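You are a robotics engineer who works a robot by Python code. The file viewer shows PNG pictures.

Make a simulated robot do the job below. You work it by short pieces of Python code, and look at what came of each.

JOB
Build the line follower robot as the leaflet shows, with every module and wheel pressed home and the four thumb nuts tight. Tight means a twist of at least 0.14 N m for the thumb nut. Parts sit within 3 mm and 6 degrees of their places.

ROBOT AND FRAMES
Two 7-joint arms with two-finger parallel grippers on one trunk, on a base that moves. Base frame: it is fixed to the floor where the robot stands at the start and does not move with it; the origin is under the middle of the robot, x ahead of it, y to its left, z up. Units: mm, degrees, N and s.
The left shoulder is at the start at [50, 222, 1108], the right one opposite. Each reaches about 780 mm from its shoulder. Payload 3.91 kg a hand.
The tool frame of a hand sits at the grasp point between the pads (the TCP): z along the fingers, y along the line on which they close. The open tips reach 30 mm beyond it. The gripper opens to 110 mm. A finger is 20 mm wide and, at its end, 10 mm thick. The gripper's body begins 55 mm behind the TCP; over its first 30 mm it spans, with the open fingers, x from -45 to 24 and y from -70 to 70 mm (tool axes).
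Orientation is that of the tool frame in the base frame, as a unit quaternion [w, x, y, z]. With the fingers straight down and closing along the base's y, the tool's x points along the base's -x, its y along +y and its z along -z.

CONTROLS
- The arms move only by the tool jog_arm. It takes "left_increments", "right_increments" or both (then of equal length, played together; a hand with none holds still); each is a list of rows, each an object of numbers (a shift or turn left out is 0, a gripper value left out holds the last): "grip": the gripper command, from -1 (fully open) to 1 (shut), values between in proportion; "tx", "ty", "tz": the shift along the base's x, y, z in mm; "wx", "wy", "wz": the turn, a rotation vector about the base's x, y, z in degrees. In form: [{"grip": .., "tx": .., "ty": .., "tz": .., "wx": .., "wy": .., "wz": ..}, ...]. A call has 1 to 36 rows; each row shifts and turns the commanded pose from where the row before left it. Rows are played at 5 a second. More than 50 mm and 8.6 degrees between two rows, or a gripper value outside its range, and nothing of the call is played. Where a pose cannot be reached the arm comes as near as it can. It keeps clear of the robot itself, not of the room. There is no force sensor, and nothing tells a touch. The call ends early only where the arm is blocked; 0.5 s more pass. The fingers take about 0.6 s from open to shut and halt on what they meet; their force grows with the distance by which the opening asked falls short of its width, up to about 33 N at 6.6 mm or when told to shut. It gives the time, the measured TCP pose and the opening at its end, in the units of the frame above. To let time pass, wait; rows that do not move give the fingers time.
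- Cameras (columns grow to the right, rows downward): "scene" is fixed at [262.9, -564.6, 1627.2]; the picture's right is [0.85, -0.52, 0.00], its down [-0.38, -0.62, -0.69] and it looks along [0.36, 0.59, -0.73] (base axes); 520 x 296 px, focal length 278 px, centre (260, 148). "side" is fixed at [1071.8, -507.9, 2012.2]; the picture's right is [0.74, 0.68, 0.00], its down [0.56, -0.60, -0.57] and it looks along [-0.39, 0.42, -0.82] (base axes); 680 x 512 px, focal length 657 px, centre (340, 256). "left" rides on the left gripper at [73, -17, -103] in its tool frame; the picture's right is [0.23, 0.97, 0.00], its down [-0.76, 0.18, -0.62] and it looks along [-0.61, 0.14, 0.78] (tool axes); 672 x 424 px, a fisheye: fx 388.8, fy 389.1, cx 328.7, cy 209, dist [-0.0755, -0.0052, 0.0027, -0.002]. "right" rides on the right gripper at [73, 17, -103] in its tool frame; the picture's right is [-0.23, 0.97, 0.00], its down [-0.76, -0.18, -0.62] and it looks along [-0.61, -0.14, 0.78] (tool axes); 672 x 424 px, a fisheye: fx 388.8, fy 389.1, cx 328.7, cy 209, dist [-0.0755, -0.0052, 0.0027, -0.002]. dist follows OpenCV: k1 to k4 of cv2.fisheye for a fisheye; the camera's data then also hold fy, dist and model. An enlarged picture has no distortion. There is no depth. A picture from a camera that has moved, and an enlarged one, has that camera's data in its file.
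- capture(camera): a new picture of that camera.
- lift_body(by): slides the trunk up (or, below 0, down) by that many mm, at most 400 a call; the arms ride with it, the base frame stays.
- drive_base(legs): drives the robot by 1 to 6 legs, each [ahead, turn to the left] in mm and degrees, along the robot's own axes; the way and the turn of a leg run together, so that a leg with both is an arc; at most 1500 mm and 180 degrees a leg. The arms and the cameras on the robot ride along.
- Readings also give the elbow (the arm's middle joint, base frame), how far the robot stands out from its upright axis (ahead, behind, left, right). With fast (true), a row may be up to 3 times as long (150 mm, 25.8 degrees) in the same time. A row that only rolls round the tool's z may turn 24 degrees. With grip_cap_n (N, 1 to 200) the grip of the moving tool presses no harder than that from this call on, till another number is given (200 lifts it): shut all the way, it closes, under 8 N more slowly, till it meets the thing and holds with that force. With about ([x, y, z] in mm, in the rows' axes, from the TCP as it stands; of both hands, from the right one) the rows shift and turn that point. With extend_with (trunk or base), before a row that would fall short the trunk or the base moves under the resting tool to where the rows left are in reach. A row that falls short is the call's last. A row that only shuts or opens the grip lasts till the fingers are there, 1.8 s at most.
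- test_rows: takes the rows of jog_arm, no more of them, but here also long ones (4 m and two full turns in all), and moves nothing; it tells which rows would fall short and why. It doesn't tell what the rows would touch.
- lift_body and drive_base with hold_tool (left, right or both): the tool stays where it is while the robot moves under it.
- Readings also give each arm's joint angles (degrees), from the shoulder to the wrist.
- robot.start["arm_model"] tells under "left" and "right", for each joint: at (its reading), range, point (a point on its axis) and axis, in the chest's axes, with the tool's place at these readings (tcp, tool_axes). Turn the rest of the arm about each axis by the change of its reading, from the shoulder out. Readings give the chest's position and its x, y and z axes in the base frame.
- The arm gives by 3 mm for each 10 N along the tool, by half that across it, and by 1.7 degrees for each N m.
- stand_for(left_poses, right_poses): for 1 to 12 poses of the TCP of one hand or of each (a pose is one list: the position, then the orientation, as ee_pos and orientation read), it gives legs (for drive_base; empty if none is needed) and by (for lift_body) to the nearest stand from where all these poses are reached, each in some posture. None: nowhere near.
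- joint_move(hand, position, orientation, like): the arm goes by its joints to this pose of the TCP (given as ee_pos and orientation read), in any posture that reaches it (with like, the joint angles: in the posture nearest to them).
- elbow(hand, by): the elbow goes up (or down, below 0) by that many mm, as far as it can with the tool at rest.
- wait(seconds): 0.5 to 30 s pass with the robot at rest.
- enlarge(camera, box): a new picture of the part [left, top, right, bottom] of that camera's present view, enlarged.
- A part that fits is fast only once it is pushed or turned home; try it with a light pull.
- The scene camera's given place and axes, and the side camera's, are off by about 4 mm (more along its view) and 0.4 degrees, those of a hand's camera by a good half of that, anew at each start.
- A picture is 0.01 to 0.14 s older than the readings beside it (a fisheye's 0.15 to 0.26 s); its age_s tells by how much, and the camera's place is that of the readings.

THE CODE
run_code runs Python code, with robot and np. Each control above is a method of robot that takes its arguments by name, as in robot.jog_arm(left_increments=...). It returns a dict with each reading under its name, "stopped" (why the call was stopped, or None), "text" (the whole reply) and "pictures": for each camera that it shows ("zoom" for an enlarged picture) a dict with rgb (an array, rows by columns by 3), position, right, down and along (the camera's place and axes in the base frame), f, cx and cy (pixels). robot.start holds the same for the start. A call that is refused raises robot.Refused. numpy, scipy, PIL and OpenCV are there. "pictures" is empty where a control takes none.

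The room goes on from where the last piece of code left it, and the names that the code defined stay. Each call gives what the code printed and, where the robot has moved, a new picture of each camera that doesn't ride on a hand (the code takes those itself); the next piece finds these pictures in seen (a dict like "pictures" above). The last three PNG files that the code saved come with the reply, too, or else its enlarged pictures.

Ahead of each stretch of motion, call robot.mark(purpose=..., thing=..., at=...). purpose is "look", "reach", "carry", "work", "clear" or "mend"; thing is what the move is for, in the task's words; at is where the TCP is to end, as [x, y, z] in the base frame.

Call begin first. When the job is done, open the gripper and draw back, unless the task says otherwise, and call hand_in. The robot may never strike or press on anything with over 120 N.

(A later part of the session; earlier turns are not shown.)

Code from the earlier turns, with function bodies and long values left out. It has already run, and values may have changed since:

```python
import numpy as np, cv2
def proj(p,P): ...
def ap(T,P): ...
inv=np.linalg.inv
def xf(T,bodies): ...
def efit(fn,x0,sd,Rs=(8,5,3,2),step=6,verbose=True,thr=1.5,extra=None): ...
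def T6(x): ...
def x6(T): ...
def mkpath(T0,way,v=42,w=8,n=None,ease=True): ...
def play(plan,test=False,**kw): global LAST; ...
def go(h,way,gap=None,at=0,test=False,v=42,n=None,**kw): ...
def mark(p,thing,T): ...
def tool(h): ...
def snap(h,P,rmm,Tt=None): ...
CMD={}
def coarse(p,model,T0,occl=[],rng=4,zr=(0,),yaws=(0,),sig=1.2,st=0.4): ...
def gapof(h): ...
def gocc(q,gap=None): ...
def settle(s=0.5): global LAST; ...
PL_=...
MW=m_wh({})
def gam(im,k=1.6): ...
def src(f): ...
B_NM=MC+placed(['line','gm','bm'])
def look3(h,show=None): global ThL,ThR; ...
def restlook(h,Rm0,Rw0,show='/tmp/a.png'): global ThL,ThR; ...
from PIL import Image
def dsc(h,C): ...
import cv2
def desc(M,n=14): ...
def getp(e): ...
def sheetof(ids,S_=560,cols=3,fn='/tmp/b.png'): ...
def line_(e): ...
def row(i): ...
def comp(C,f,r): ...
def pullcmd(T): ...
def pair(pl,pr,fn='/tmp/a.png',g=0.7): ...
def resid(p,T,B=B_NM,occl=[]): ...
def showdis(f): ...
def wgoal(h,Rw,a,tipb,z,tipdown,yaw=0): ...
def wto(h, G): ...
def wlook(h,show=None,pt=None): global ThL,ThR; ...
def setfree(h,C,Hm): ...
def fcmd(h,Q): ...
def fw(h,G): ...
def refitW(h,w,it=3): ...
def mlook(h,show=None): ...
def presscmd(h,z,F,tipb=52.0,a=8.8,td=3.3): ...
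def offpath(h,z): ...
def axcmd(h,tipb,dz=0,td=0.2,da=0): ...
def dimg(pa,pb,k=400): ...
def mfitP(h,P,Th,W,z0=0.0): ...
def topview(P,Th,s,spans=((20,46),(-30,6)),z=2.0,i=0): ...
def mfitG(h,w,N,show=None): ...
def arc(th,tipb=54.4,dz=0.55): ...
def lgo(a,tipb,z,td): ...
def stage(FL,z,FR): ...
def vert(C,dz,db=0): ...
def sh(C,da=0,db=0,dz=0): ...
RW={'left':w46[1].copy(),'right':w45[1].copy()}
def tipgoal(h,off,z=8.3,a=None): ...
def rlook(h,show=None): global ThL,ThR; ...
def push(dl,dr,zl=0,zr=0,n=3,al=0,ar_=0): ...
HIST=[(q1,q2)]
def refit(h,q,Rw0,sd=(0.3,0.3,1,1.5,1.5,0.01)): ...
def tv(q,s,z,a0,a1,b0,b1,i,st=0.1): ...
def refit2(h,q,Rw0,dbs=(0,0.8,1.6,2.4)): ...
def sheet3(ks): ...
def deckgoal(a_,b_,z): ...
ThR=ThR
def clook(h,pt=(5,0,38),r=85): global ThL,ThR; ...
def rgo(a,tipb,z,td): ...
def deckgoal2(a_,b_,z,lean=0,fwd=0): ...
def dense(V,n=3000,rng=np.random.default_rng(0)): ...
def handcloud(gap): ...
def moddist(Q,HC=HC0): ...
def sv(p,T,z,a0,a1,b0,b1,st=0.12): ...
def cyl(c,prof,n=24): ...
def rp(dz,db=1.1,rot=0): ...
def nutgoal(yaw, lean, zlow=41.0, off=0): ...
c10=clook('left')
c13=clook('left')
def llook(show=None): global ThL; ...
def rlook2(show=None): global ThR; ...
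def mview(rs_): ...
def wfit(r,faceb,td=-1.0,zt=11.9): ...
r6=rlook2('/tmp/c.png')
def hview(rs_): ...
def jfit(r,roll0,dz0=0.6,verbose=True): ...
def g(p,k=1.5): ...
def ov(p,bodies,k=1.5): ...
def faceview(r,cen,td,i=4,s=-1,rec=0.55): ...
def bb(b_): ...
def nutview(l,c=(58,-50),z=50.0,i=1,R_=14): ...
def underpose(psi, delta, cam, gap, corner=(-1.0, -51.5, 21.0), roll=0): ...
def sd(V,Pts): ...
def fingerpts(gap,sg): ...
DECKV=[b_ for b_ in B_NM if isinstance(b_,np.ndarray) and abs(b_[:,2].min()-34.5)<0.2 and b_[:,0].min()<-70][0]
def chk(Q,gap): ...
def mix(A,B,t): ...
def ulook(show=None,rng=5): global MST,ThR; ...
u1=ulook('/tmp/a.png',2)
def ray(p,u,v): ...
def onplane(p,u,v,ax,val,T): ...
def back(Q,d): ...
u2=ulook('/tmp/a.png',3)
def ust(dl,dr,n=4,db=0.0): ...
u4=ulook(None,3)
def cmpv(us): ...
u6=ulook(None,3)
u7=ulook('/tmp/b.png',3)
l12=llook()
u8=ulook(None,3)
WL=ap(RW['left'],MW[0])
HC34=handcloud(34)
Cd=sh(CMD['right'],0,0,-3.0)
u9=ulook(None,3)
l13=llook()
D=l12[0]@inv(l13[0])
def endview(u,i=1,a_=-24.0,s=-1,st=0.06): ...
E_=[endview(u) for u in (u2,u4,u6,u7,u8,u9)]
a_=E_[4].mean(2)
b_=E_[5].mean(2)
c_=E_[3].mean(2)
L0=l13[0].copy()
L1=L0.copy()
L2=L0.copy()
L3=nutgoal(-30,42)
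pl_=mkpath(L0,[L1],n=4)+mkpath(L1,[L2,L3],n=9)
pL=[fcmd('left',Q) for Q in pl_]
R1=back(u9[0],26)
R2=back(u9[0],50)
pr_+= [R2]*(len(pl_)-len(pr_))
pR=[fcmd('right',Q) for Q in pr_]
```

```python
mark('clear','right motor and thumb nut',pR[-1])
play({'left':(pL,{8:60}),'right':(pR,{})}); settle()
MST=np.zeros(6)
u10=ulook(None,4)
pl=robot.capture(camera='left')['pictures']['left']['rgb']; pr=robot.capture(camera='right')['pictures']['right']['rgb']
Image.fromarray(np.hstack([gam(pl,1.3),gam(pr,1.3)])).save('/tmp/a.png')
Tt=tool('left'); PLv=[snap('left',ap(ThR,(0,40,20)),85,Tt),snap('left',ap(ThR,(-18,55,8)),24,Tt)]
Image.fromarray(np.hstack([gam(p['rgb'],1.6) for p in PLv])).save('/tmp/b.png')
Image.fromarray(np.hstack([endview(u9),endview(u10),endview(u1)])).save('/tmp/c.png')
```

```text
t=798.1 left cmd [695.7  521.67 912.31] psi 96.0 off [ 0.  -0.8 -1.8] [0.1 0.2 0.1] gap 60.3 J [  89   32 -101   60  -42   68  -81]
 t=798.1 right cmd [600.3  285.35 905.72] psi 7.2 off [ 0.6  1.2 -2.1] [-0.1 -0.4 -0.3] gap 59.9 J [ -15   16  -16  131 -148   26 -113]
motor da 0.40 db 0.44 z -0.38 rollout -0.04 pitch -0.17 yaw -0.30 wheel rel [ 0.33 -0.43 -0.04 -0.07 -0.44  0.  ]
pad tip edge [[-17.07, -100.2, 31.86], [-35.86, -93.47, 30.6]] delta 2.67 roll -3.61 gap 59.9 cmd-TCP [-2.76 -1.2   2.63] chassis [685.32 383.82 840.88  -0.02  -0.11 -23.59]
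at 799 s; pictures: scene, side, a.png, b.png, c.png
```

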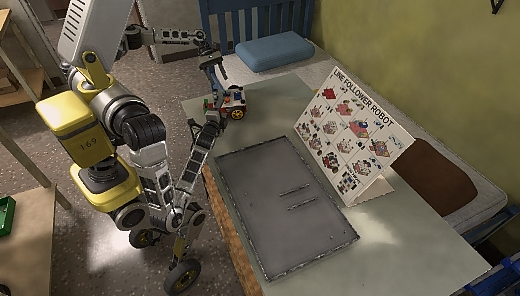

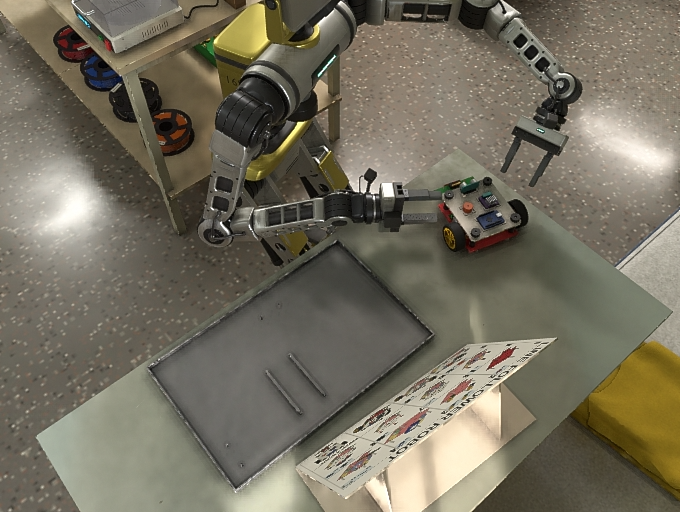

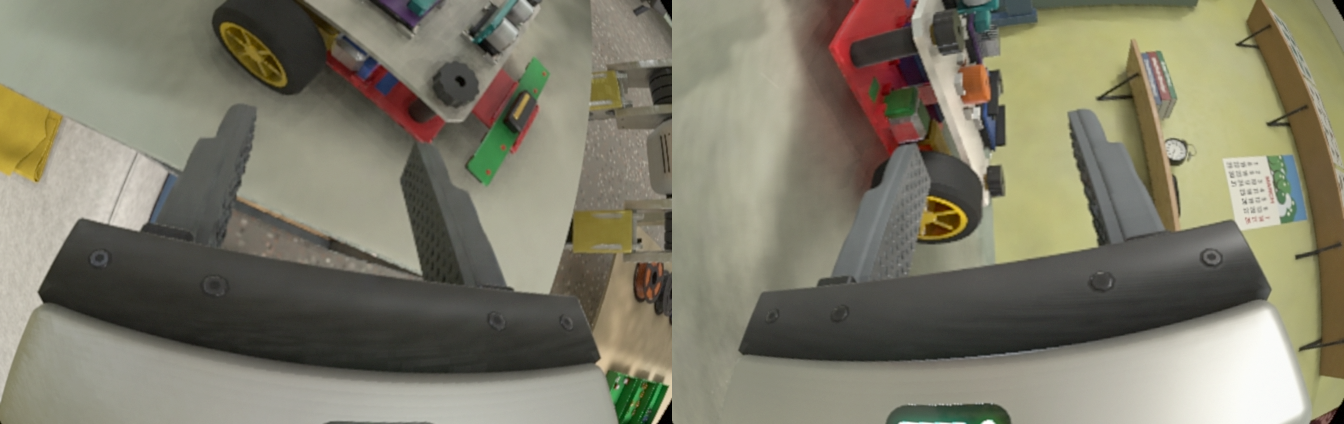

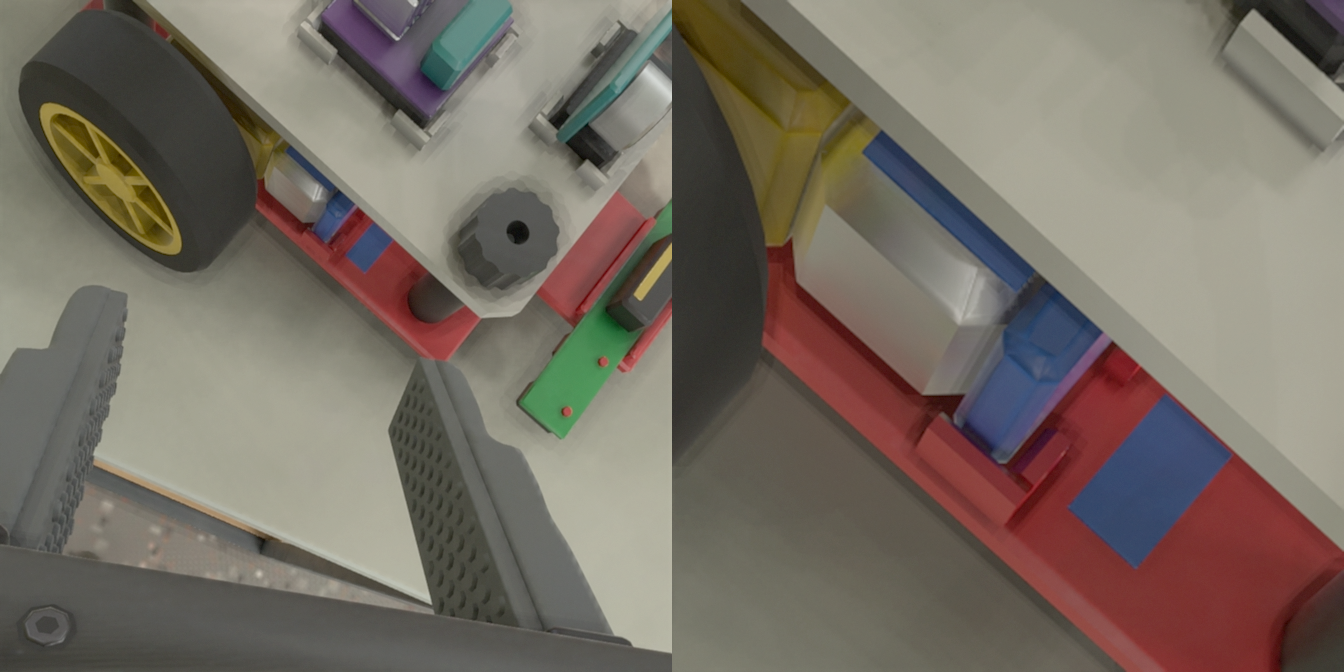

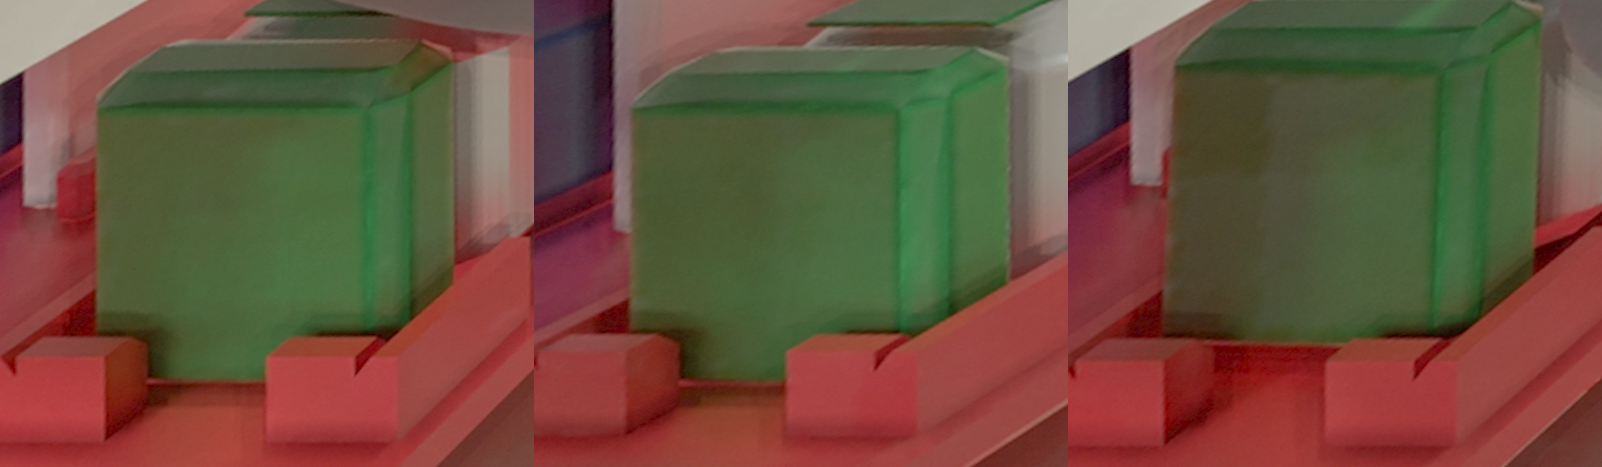

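```python
NL=T6([8,49.96,0,0,0,0]); WrelL=inv(NL)@wgoal('left',RW['left'],28.1,50.75,11.85,0)
def lfit(P,Th,m0,show=None,sig=(0.3,0.3,1,1.5,1.5,0.3)):
    Mm=PL_['bm'][1]; oc=gocc(P[0]); m0=np.array(m0,float)
    def fn(x):
        T=Th@T6(x[:6]); M_=T@NL@T6(m0+x[6:12]); B=xf(T,B_NM)+xf(M_,Mm)+xf(M_@WrelL@T6(x[12:]),MW)+oc
        return [(p,B) for p in P]
    x=efit(fn,np.zeros(18),(2,2,2,0.8,0.8,0.8)+tuple(sig)+(0.2,0.2,0.3,0.4,0.4,0.01),Rs=(12,9,7,5,3,2,2),step=4,verbose=False)
    m=m0+x[6:12]; print('left motor da %.2f db %.2f z %.2f rollin %.2f pitch %.2f yaw %.2f'%tuple(m),'wheel rel',x[12:].round(2),'chassis',x6(Th@T6(x[:6])))
    V=fn(x)
    if show: Image.fromarray(np.hstack([ov(*V[0]),ov(*V[1])])).save(show)
    return Th@T6(x[:6]),m,V
Tt=tool('left'); PLv.append(snap('left',ap(ThR,(28,82,15)),42,Tt))
ThL=coarse(PLv[0],B_NM,ThR,gocc(PLv[0])+xf(ThR@RW['left'],MW),6,(-1,0,1))
f1=lfit(PLv,ThL,[0,0,0,0,0,0]); ThL=f1[0]
f1=lfit(PLv,ThL,[0,0,-0.3,0,0,0],'/tmp/a.png')
f2=lfit(PLv,ThL,[0,0,1.1,-1,1,0],'/tmp/b.png')
```

```text
left motor da 0.35 db 0.42 z -0.71 rollin 0.76 pitch -0.56 yaw 0.29 wheel rel [-0.26 -0.01 -0.27 -0.52  0.33  0.  ] chassis [684.59 382.09 839.06   0.47   0.04 -23.91]
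left motor da 0.35 db 0.40 z -0.78 rollin 0.77 pitch -0.53 yaw 0.30 wheel rel [-0.25  0.   -0.26 -0.54  0.32  0.  ] chassis [684.59 382.1  839.09   0.46   0.04 -23.91]
left motor da 0.34 db 0.43 z -0.60 rollin 0.63 pitch -0.57 yaw 0.30 wheel rel [-0.25  0.01 -0.25 -0.43  0.28  0.  ] chassis [684.59 382.08 839.05   0.46   0.04 -23.91]
at 799 s; pictures: a.png, b.png
```

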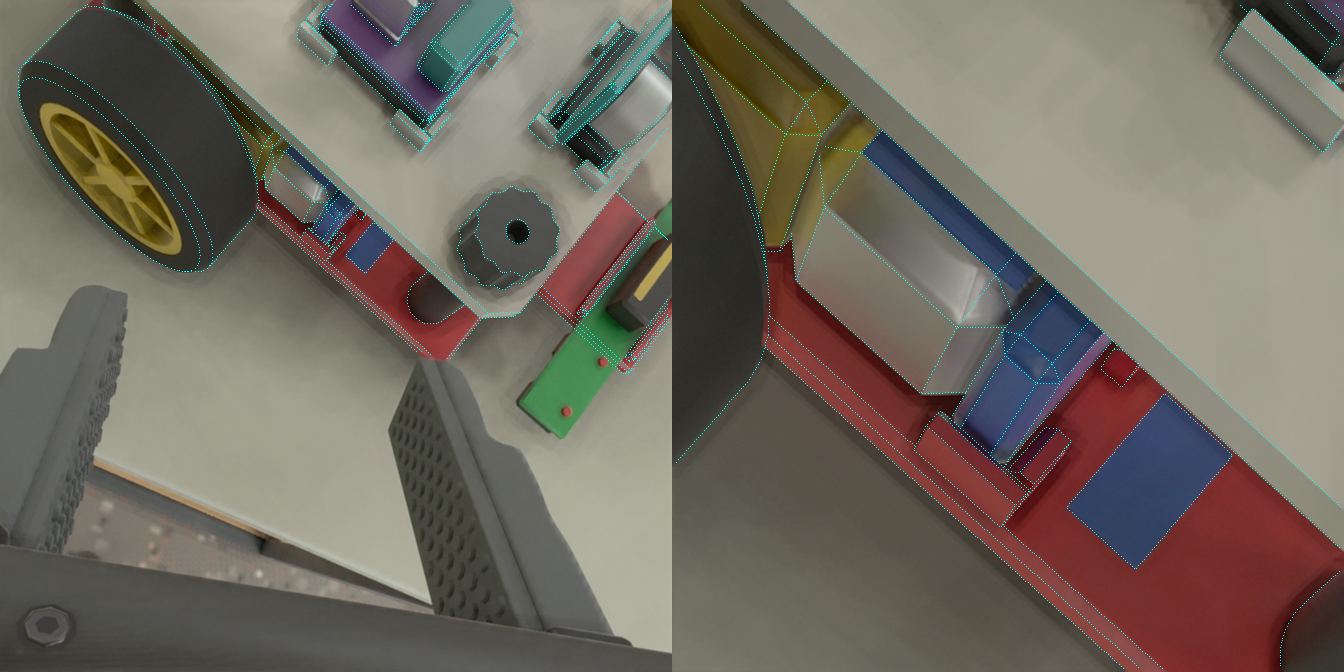

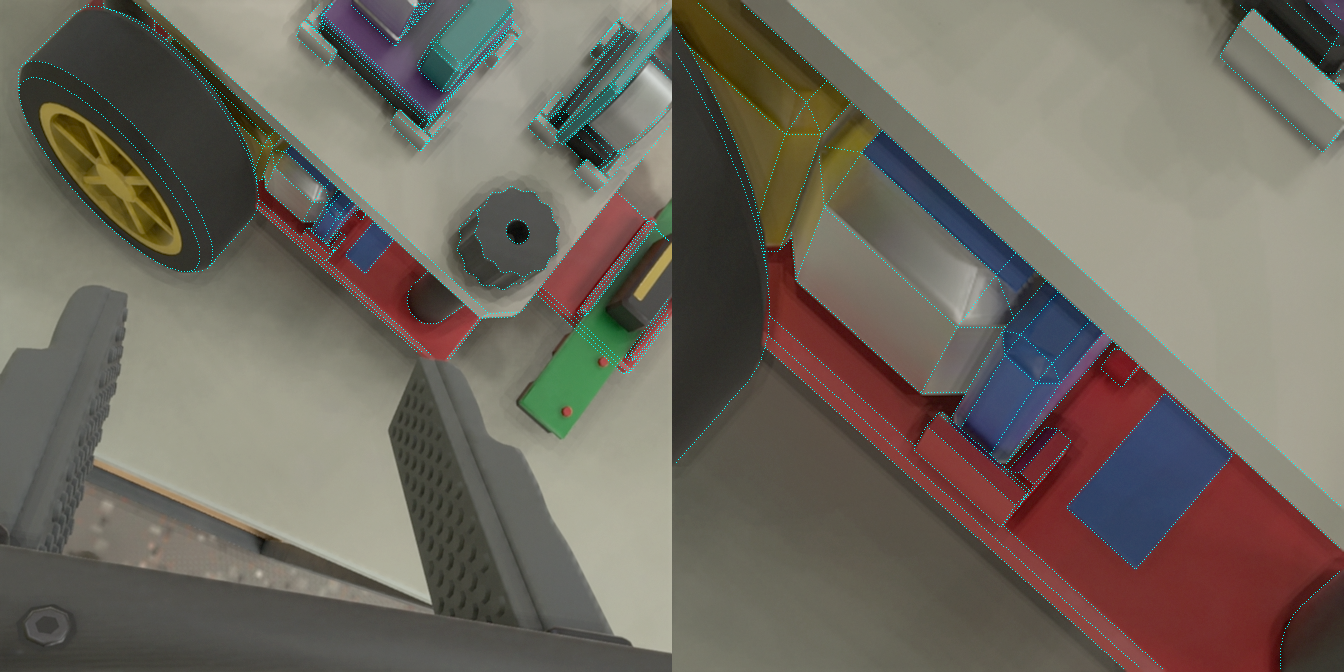

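```python
print(len(HIST))
for k in range(len(HIST)):
    hk=HIST[k][0]; Pk=[hk[2][2],hk[2][3],hk[2][0]]
    f=lfit(Pk,hk[3],[0,0,-0.3,0,0,0],'/tmp/a.png',sig=(0.3,0.3,0.02,0.3,0.02,0.3))
print('now')
f=lfit(PLv,ThL,[0,0,-0.3,0,0,0],'/tmp/b.png',sig=(0.3,0.3,0.02,0.3,0.02,0.3))
def planeview(p,Th,s,z,a0=-45,a1=8,b0=42,b1=66,st=0.05):
    A_,B_=np.meshgrid(np.arange(a0,a1,st),np.arange(b0,b1,st))
    pts=ap(Th,np.stack([A_.ravel(),s*B_.ravel(),np.full(A_.size,z)],1)); uv_=np.asarray(proj(p,pts))[:,:2].astype(np.float32)
    return gam(cv2.remap(p['rgb'],uv_[:,0].reshape(A_.shape),uv_[:,1].reshape(A_.shape),cv2.INTER_CUBIC),1.8)
Image.fromarray(np.vstack([planeview(HIST[-1][0][2][3],HIST[-1][0][3],1,0.0),planeview(PLv[1],ThL,1,0.0)])).save('/tmp/c.png')
print(ap(inv(ThL),np.array(PLv[1]['position'],float)).round(1), ap(inv(HIST[-1][0][3]),np.array(HIST[-1][0][2][3]['position'],float)).round(1))
```

```text
4
left motor da -0.06 db 0.31 z -0.30 rollin 0.38 pitch -0.00 yaw -0.01 wheel rel [-0.18 -0.19 -0.04  0.21 -0.2  -0.  ] chassis [687.47 388.67 839.44   0.38  -0.11 -22.21]
left motor da -0.11 db -0.03 z -0.30 rollin -0.42 pitch -0.00 yaw -0.07 wheel rel [-0.18 -0.12  0.14 -0.49 -0.01 -0.  ] chassis [688.08 388.71 839.07   0.5   -0.19 -22.23]
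left motor da -0.10 db -0.04 z -0.30 rollin -0.43 pitch -0.00 yaw -0.07 wheel rel [-0.17 -0.12  0.15 -0.52 -0.04 -0.  ] chassis [687.97 388.37 839.2    0.46  -0.22 -22.36]
left motor da -0.11 db -0.05 z -0.30 rollin -0.45 pitch -0.00 yaw -0.05 wheel rel [-0.23 -0.24  0.15 -0.35 -0.12 -0.  ] chassis [687.05 386.72 839.4    0.44  -0.14 -22.82]
now
left motor da 0.09 db 0.57 z -0.30 rollin 0.50 pitch -0.00 yaw -0.02 wheel rel [-0.34  0.02 -0.19 -0.21  0.54  0.  ] chassis [684.59 382.07 839.02   0.47   0.04 -23.91]
[-37.  154.9 192.3] [  1.5 100.3 150.5]
at 799 s; pictures: a.png, b.png, c.png
```

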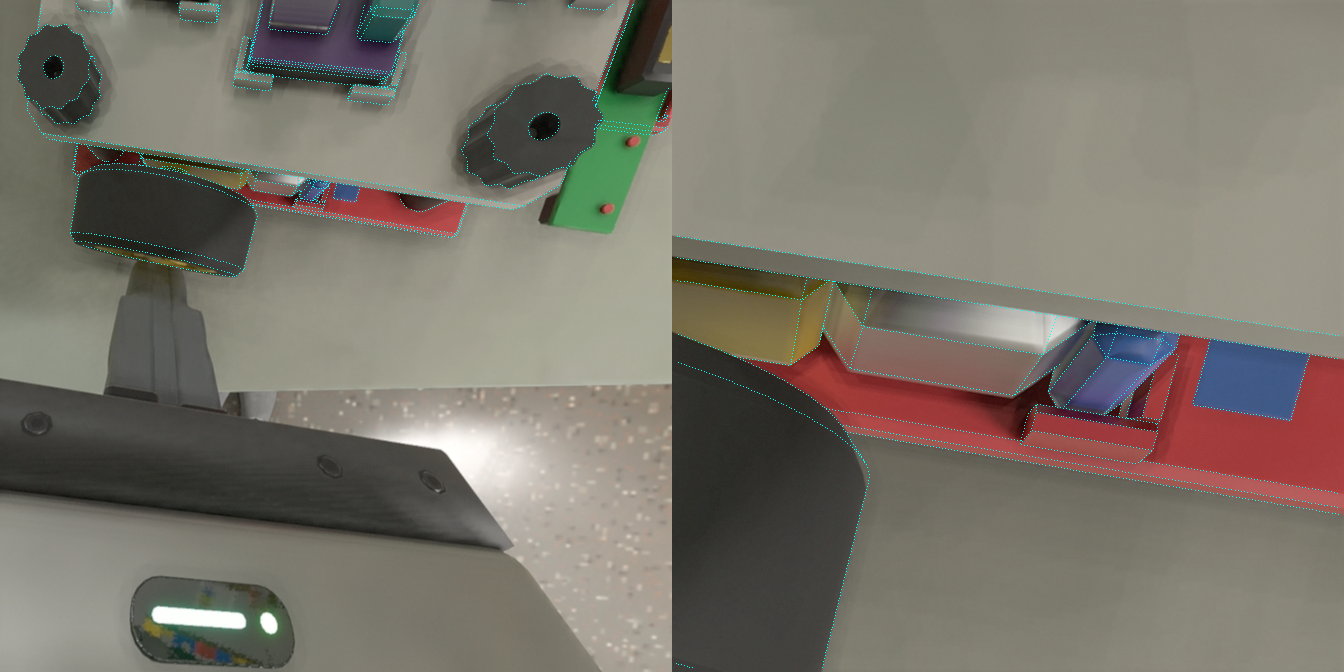

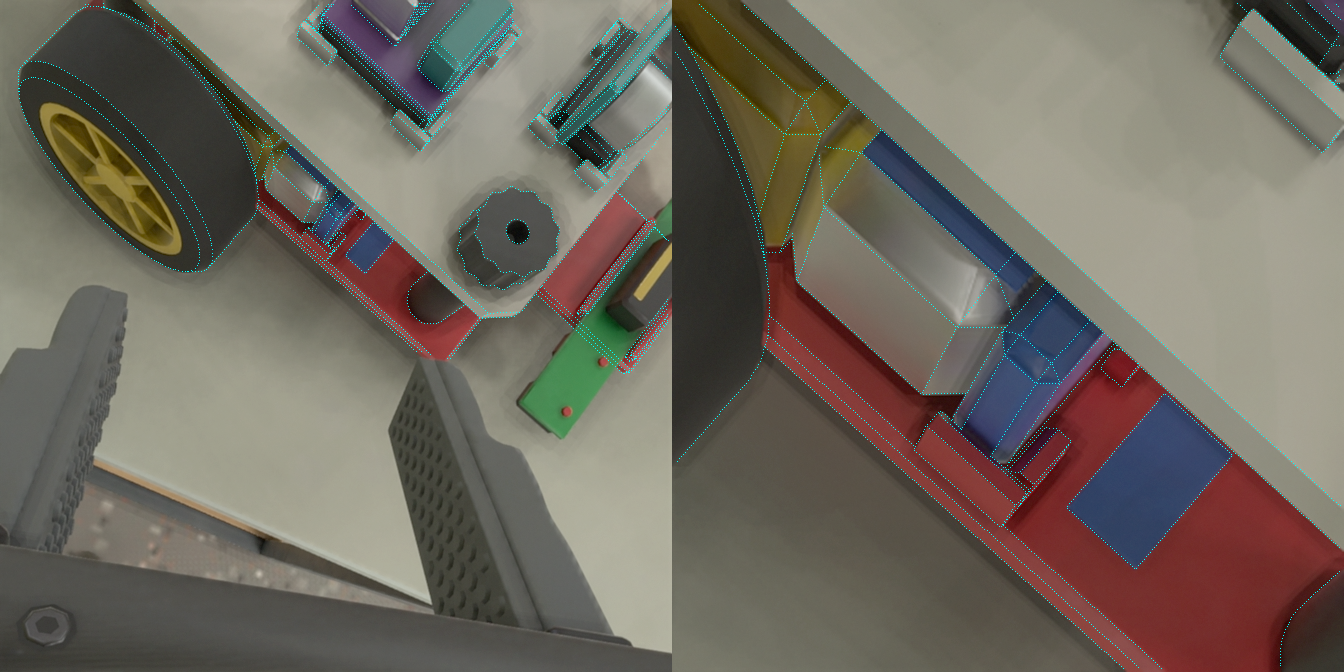

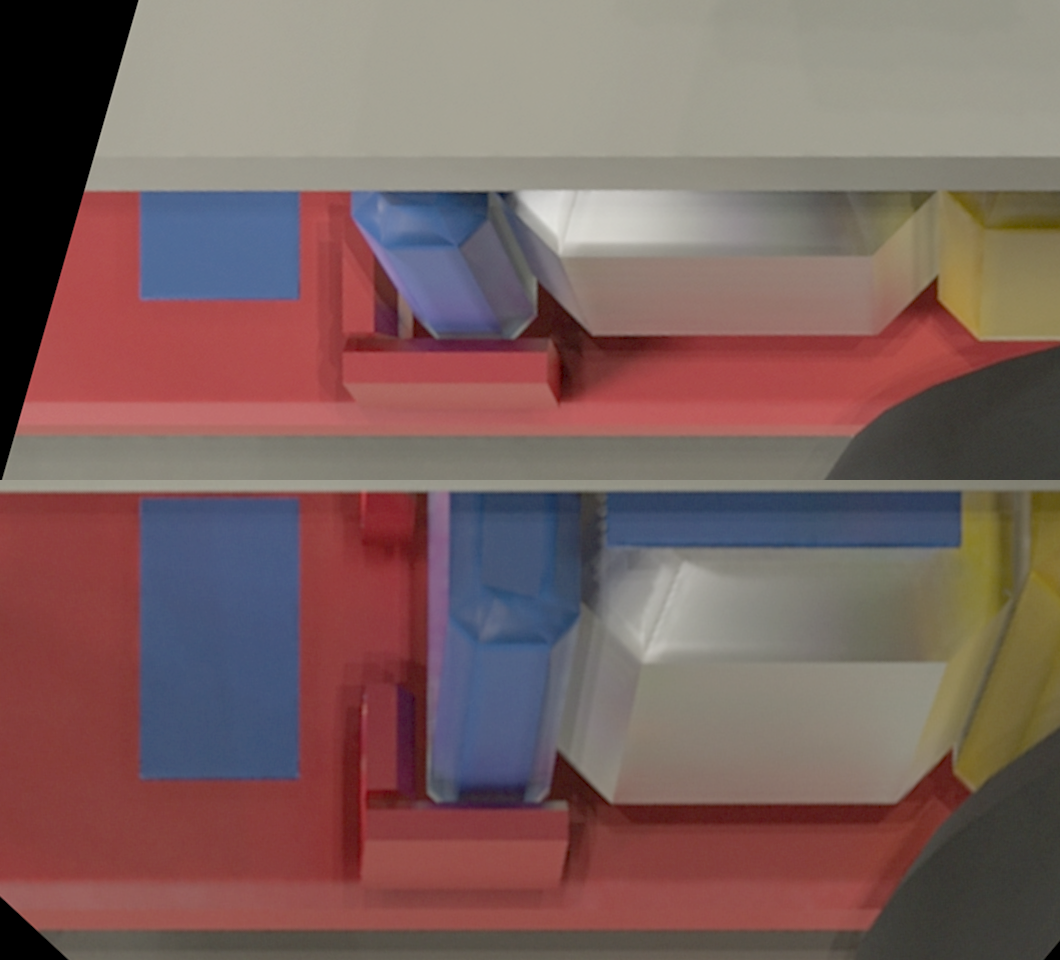

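```python
Tt=tool('left'); pH=snap('left',ap(ThL,(28,91,12)),26,Tt)
tiles=[planeview(HIST[0][0][2][4],HIST[0][0][3],1,11.85,14,42,87,95,0.025),planeview(HIST[1][0][2][4],HIST[1][0][3],1,11.85,14,42,87,95,0.025),planeview(HIST[-1][0][2][4],HIST[-1][0][3],1,11.85,14,42,87,95,0.025),planeview(pH,ThL,1,11.85,14,42,87,95,0.025),planeview(r6[2][4],r6[3],-1,11.85,14,42,87,95,0.025)]
for t_ in tiles:
    for b_ in (89,90,91,92,93): t_[int((b_-87)/0.025),::12]=(0,255,255)
Image.fromarray(np.vstack(tiles)).save('/tmp/a.png')
```

```text
at 799 s; pictures: a.png
```

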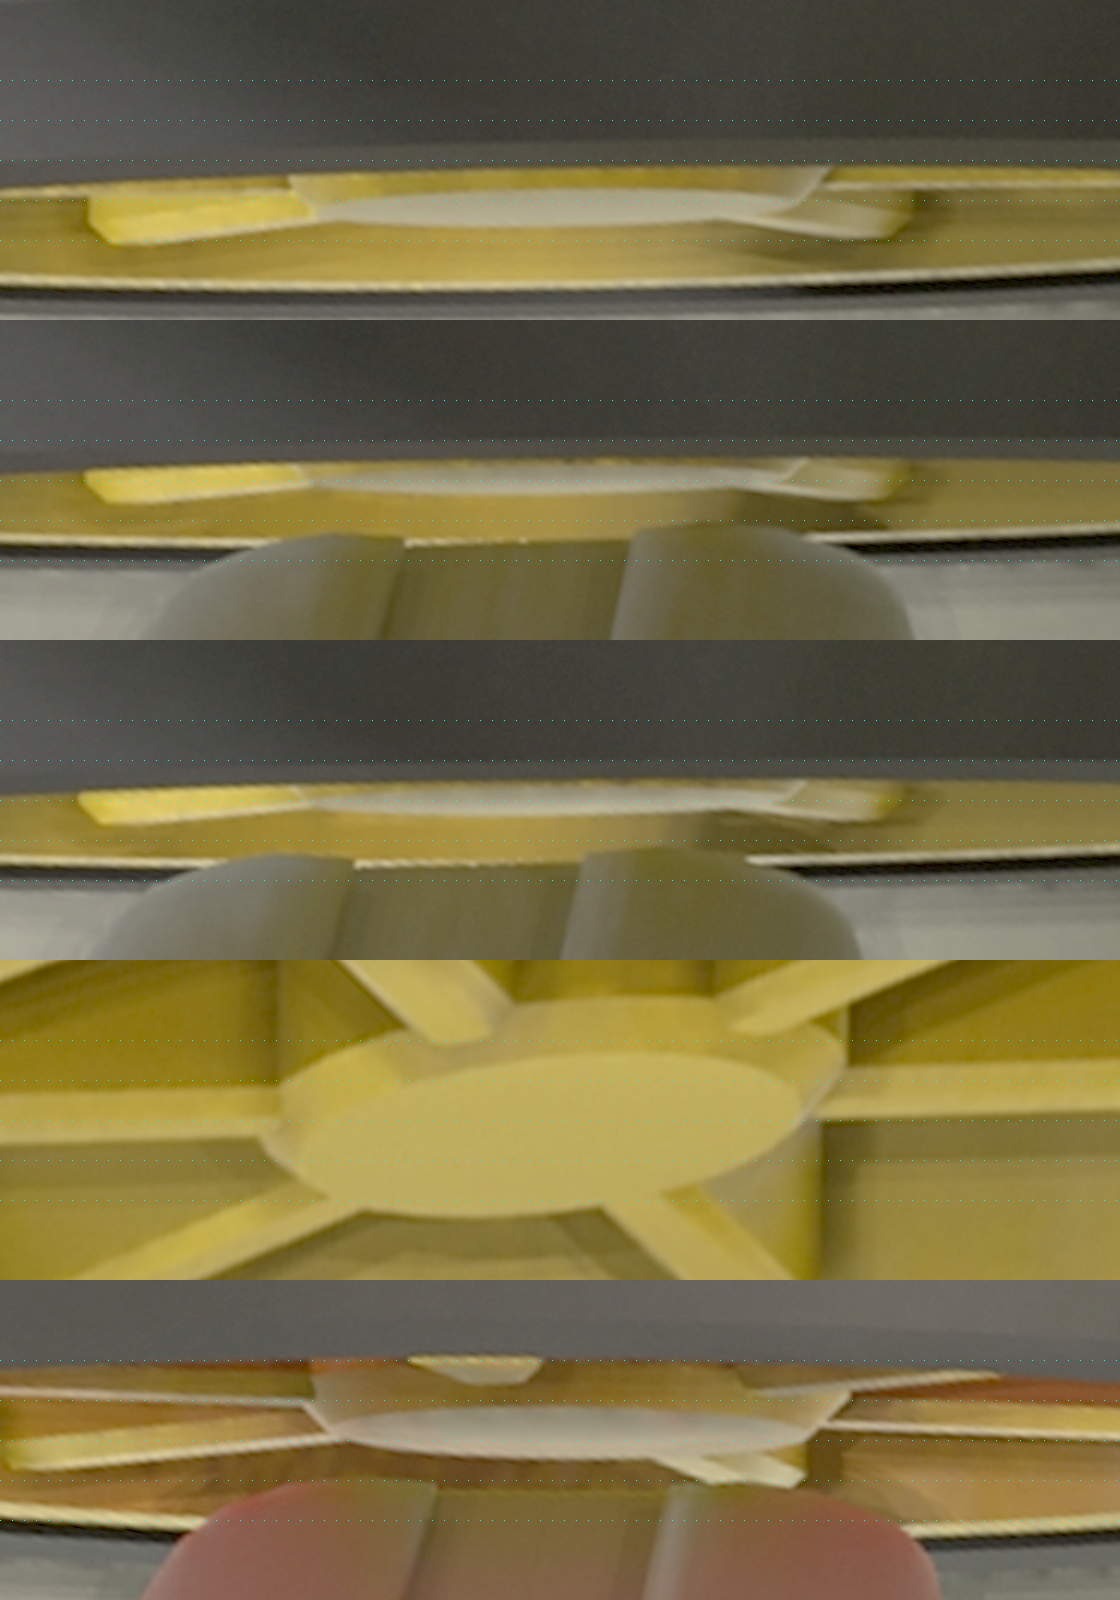

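```python
print({k:(type(v[0]).__name__,len(v[1])) for k,v in PL_.items()})
for k,v in PL_.items():
    try: print(k,x6(v[0]))
    except Exception as e: print(k,v[0])
Tt=tool('right'); pH2=snap('right',ap(ThR,(28,-91,11)),26,Tt)
def aview(p,Th,s,a_,b0,b1,z0,z1,st=0.04):
    B_,Z_=np.meshgrid(np.arange(b0,b1,st),np.arange(z1,z0,-st))
    pts=ap(Th,np.stack([np.full(B_.size,a_),s*B_.ravel(),Z_.ravel()],1)); uv_=np.asarray(proj(p,pts))[:,:2].astype(np.float32)
    return gam(cv2.remap(p['rgb'],uv_[:,0].reshape(B_.shape),uv_[:,1].reshape(B_.shape),cv2.INTER_CUBIC),1.6)
def bview(p,Th,b_,a0,a1,z0,z1,st=0.05):
    A_,Z_=np.meshgrid(np.arange(a0,a1,st),np.arange(z1,z0,-st))
    pts=ap(Th,np.stack([A_.ravel(),np.full(A_.size,b_),Z_.ravel()],1)); uv_=np.asarray(proj(p,pts))[:,:2].astype(np.float32)
    im=gam(cv2.remap(p['rgb'],uv_[:,0].reshape(A_.shape),uv_[:,1].reshape(A_.shape),cv2.INTER_CUBIC),1.6)
    t=np.linspace(0,6.283,90); im[((z1-10.7-6*np.sin(t))/st).astype(int),((28+6*np.cos(t)-a0)/st).astype(int)]=(0,255,255)
    return im
Image.fromarray(np.hstack([bview(pH2,ThR,-90.9,16,40,-1,23),bview(pH,ThL,90.9,16,40,-1,23)])).save('/tmp/a.png')
Tt=tool('left'); pS=snap('left',ap(ThL,(-95,5,5)),52,Tt); Image.fromarray(gam(pS['rgb'],1.5)).save('/tmp/b.png')
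```

```text
{'gm': ('ndarray', 4), 'bm': ('ndarray', 4), 'batt': ('ndarray', 2), 'line': ('ndarray', 6), 'strap': ('ndarray', 3), 'spFL': ('ndarray', 2), 'spFR': ('ndarray', 2), 'spRL': ('ndarray', 2), 'spRR': ('ndarray', 2), 'deck': ('ndarray', 37), 'nRL': ('ndarray', 4), 'nFR': ('ndarray', 4), 'nRR': ('ndarray', 4), 'nFL': ('ndarray', 4), 'drv': ('ndarray', 9), 'ctl': ('ndarray', 6), 'buz': ('ndarray', 2), 'us': ('ndarray', 4)}
gm [  7.97 -49.97   0.09   0.     0.    -0.12]
bm [ 7.92 49.95  0.02  0.    0.    0.  ]
batt [-0.08  0.22 -0.14  0.    0.    0.07]
line [-107.15    0.1    -5.85    0.      0.     -0.1 ]
strap [-0.13 -0.09  0.51  0.    0.    0.08]
spFL [-58.4 -49.9   0.    0.    0.    0. ]
spFR [-58.  50.   0.   0.   0.   0.]
spRL [ 58. -50.   0.   0.   0.   0.]
spRR [58. 50.  0.  0.  0.  0.]
deck [ 0.  -0.3 38.6  0.   0.   0. ]
nRL [ 58.   -50.    38.6    0.     0.   -89.77]
nFR [-58.    50.    38.6    0.     0.   136.68]
nRR [58.  50.  38.6  0.   0.  50.9]
nFL [-58.  -50.   38.6   0.    0.   85.2]
drv [-8.95 23.72 38.75  0.    0.    0.2 ]
ctl [39.15 -0.2  38.8   0.    0.    0.25]
buz [ -8.85 -30.31  39.     0.     0.     0.  ]
us [-56.95  -0.3   38.6    0.     0.     0.  ]
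at 799 s; pictures: a.png, b.png
```

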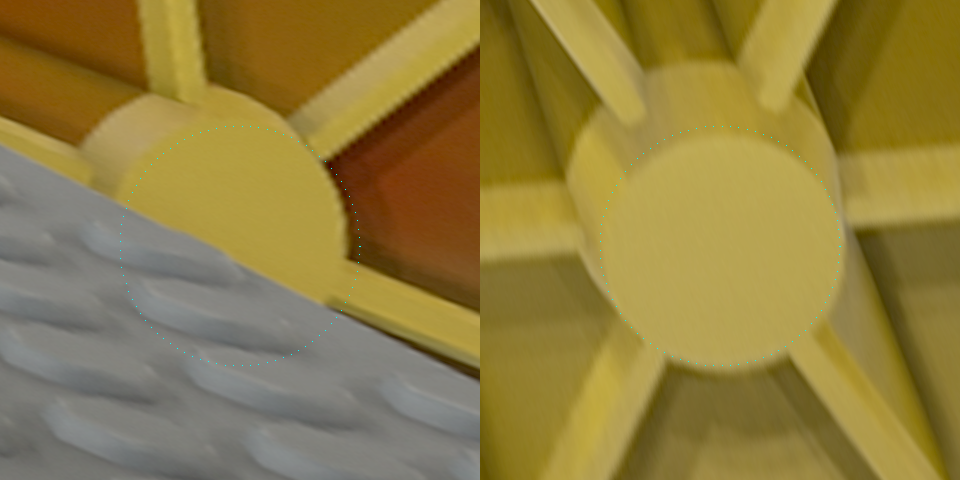

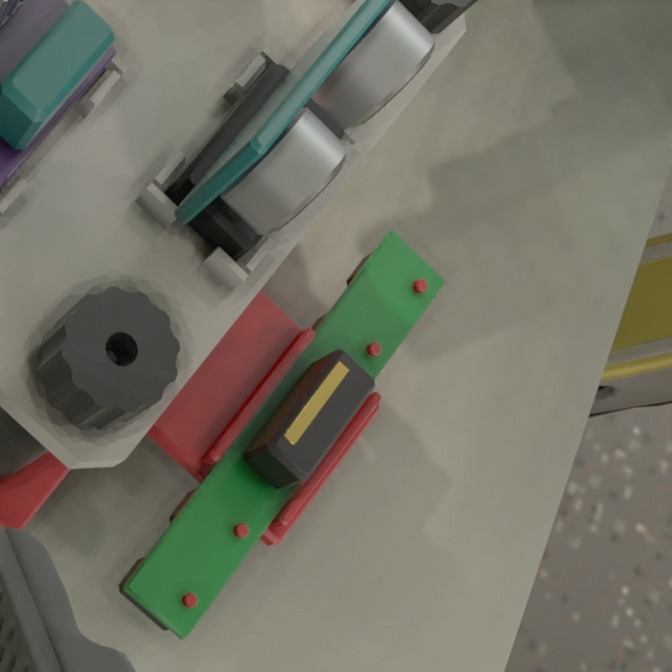

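```python
TtL=tool('left'); TtR=tool('right')
views=[(snap('left',ap(ThL,(-70,15,20)),75,TtL),ThL),(pS,ThL),(snap('right',ap(ThR,(-10,-20,45)),55,TtR),ThR),(u7[1][0],u7[2]),(u9[1][0],u9[2]),(u1[1][0],u1[2])]
for k in ('line','drv','ctl','buz','us'):
    T0,Mk=PL_[k]
    rest=[b_ for b_ in B_NM if not any(isinstance(b_,np.ndarray) and b_.shape==m_.shape and np.allclose(b_,ap(T0,m_),atol=0.6) for m_ in Mk)]
    fn=lambda x:[(p,xf(Th,rest)+xf(Th@T0@T6(x),Mk)) for p,Th in views]
    for z0 in (0,1.1):
        fn2=lambda x:fn(x+np.array([0,0,z0,0,0,0]))
        x=efit(fn2,np.zeros(6),(0.3,0.3,1,1,1,0.4),Rs=(7,5,3,2,2),step=3,verbose=False); x[2]+=z0
        print(k,len(B_NM)-len(rest),'start',z0,x.round(2))
    if k=='line':
        V=fn(x); Image.fromarray(np.hstack([ov(*V[1]),ov(*V[4])])).save('/tmp/a.png')
Image.fromarray(gam(views[2][0]['rgb'],1.5)).save('/tmp/b.png')
```

```text
Traceback (most recent call last):
  File "code497", line 5, in <module>
    rest=[b_ for b_ in B_NM if not any(isinstance(b_,np.ndarray) and b_.shape==m_.shape and np.allclose(b_,ap(T0,m_),atol=0.6) for m_ in Mk)]
                                   ~~~^^^^^^^^^^^^^^^^^^^^^^^^^^^^^^^^^^^^^^^^^^^^^^^^^^^^^^^^^^^^^^^^^^^^^^^^^^^^^^^^^^^^^^^^^^^^^^^^^^^^^^
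  File "code497", line 5, in <genexpr>
    rest=[b_ for b_ in B_NM if not any(isinstance(b_,np.ndarray) and b_.shape==m_.shape and np.allclose(b_,ap(T0,m_),atol=0.6) for m_ in Mk)]
                                                                               ^^^^^^^^
AttributeError: 'Decal' object has no attribute 'shape'
at 799 s; pictures: 3350_zoom.png, 3351_zoom.png
```

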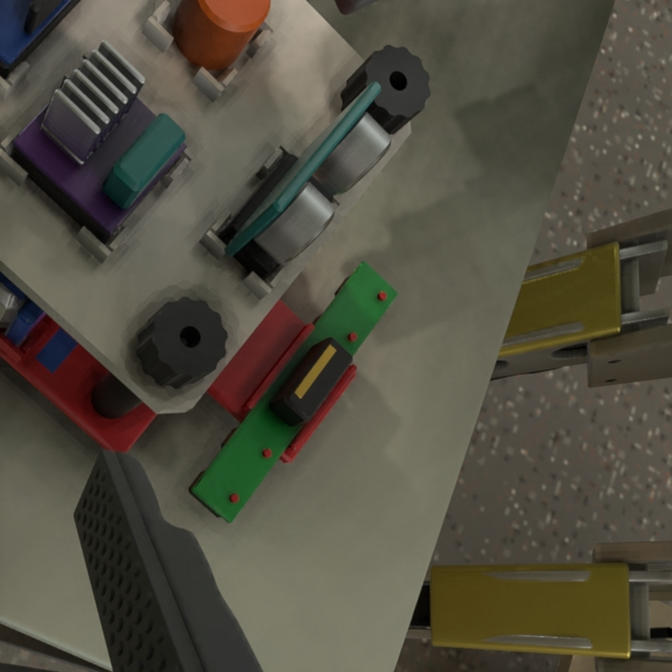

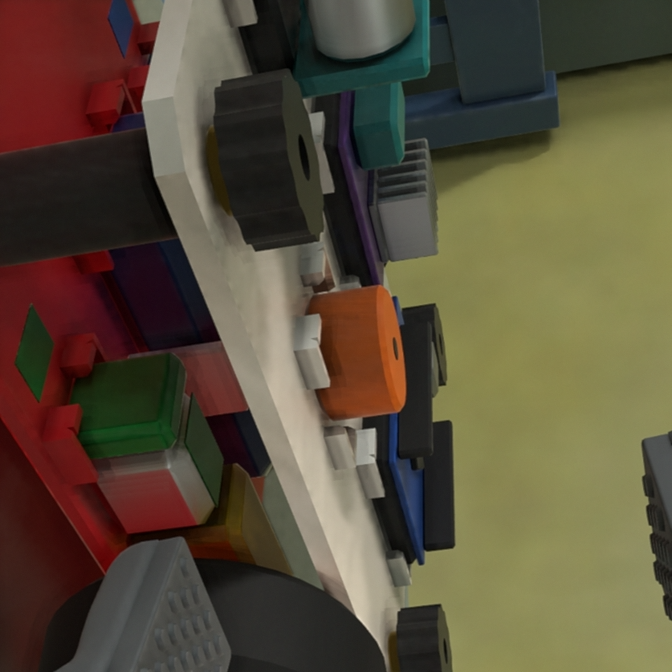

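```python
for k in ('line','drv','ctl','buz','us'):
    T0,Mk=PL_[k]; A_=[ap(T0,m_) for m_ in Mk if isinstance(m_,np.ndarray)]
    rest=[b_ for b_ in B_NM if not any(isinstance(b_,np.ndarray) and b_.shape==m_.shape and np.allclose(b_,m_,atol=0.6) for m_ in A_)]
    fn=lambda x:[(p,xf(Th,rest)+xf(Th@T0@T6(x),Mk)) for p,Th in views]
    for z0 in (0,1.1):
        fn2=lambda x:fn(x+np.array([0,0,z0,0,0,0]))
        x=efit(fn2,np.zeros(6),(0.3,0.3,1,1,1,0.4),Rs=(7,5,3,2,2),step=3,verbose=False); x[2]+=z0
        print(k,len(B_NM)-len(rest),'start',z0,x.round(2))
    if k=='line':
        V=fn(x); Image.fromarray(np.hstack([ov(*V[1]),ov(*V[4])])).save('/tmp/a.png')
```

```text
line 0 start 0 [ 0.45 -0.49 -0.11 -0.2  -0.99  0.9 ]
line 0 start 1.1 [ 0.43 -0.38  0.03 -0.18 -0.75  0.84]
drv 9 start 0 [ 0.09 -0.07  0.05 -0.03 -0.32 -0.03]
drv 9 start 1.1 [-0.12 -0.06  0.78 -1.97  0.08  0.1 ]
ctl 6 start 0 [ 0.12  0.01 -0.07  0.18 -0.02  0.26]
ctl 6 start 1.1 [ 0.03 -0.06  0.07  0.08  0.5   0.24]
buz 1 start 0 [ 0.08 -0.12  0.11  0.49 -0.31  0.  ]
buz 1 start 1.1 [-0.12 -0.33  0.57 -1.86  1.65 -0.01]
us 4 start 0 [ 0.1  -0.31  0.04 -0.33 -0.07  0.06]
us 4 start 1.1 [ 0.11 -0.3   0.04 -0.33 -0.09  0.06]
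at 799 s; pictures: a.png
```

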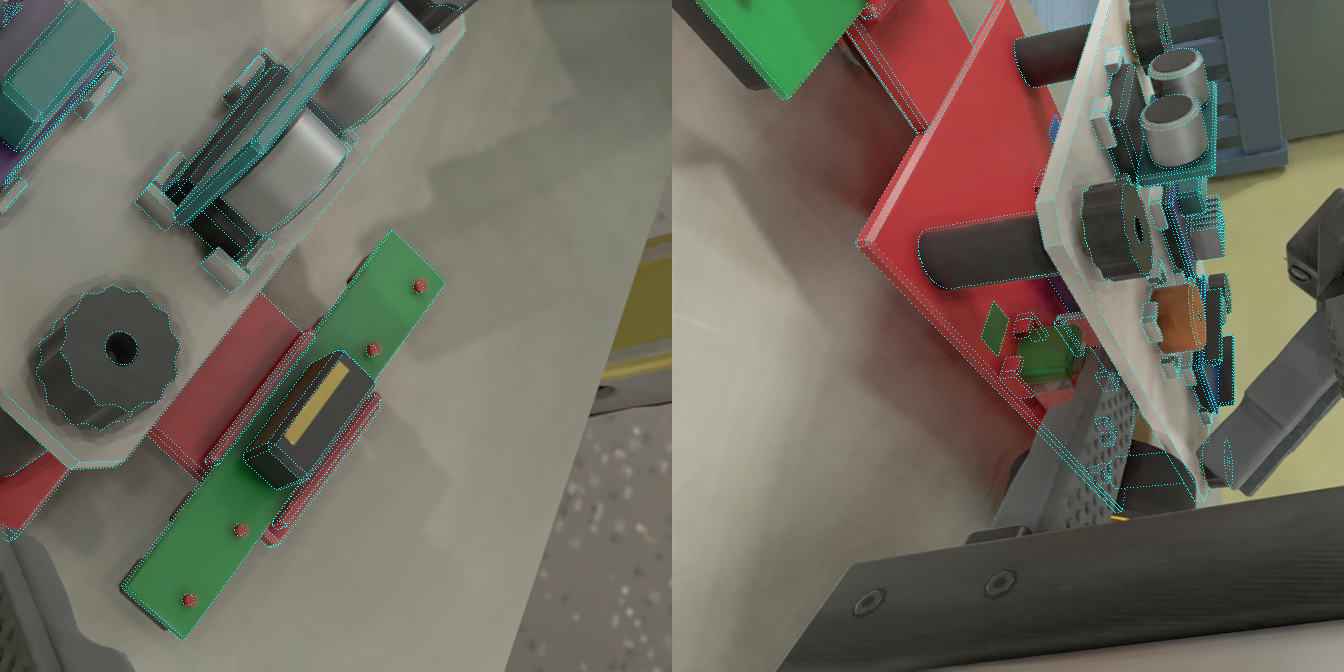

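```python
T0,Mk=PL_['line']
for b_ in Mk:
    if isinstance(b_,np.ndarray): print('line',ap(T0,b_).min(0).round(1),ap(T0,b_).max(0).round(1))
NOSE=[b_ for b_ in B_NM if isinstance(b_,np.ndarray) and b_[:,0].min()<-90]
for b_ in NOSE: print('nose',b_.min(0).round(1),b_.max(0).round(1))
pS2=snap('left',ap(ThL,(-107,0,0)),42,TtL)
def locfit(p,Th):
    fn=lambda x:[(p,xf(Th@T6(x[:6]),B_NM)+xf(Th@T6(x[:6])@T0@T6(x[6:]),Mk))]
    x=efit(fn,np.zeros(12),(1,1,1,0.3,0.3,0.4)+(0.5,0.5,0.02,0.02,0.02,1),Rs=(7,5,3,2,2),step=2,verbose=False); print(x.round(2)); return Th@T6(x[:6])
Ta=locfit(pS2,ThL); Tb=locfit(pS,ThL); Tc_=locfit(c13[1][0],c13[2]); Td=locfit(c10[1][0],c10[2])
def topl(p,Th,z,st=0.07):
    B_,A_=np.meshgrid(np.arange(-46,46,st),np.arange(-122,-92,st))
    pts=ap(Th,np.stack([A_.ravel(),B_.ravel(),np.full(A_.size,z)],1)); uv_=np.asarray(proj(p,pts))[:,:2].astype(np.float32)
    return gam(cv2.remap(p['rgb'],uv_[:,0].reshape(A_.shape),uv_[:,1].reshape(A_.shape),cv2.INTER_CUBIC),1.6)
zt=ap(T0,Mk[0])[:,2].max()
Image.fromarray(np.vstack([topl(pS,Tb,zt),topl(c13[1][0],Tc_,zt)])).save('/tmp/a.png')
```

```text
line [-116.3  -54.9    0. ] [-98.   55.1   1.6]
line [-113.2  -14.8    1.6] [-101.1   15.    11.8]
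nose [-121.9  -22.    -4. ] [-73.2  22.   -0. ]
nose [-119.1  -20.     0. ] [-116.6   20.     3.4]
nose [-98.2 -20.    0. ] [-95.7  20.    3.4]
[ 0.18 -0.12  0.39 -0.24 -0.12 -0.04  0.07 -0.2   0.   -0.   -0.    1.08]
[ 0.25 -0.33  0.2  -0.3  -0.18  0.06  0.   -0.07  0.   -0.   -0.    0.99]
[ 0.01  0.01  0.    0.02 -0.02  0.    0.13  0.02 -0.    0.   -0.    1.29]
[ 0.01  0.01 -0.    0.   -0.02  0.01  0.13  0.04 -0.    0.   -0.    1.29]
at 799 s; pictures: a.png
```

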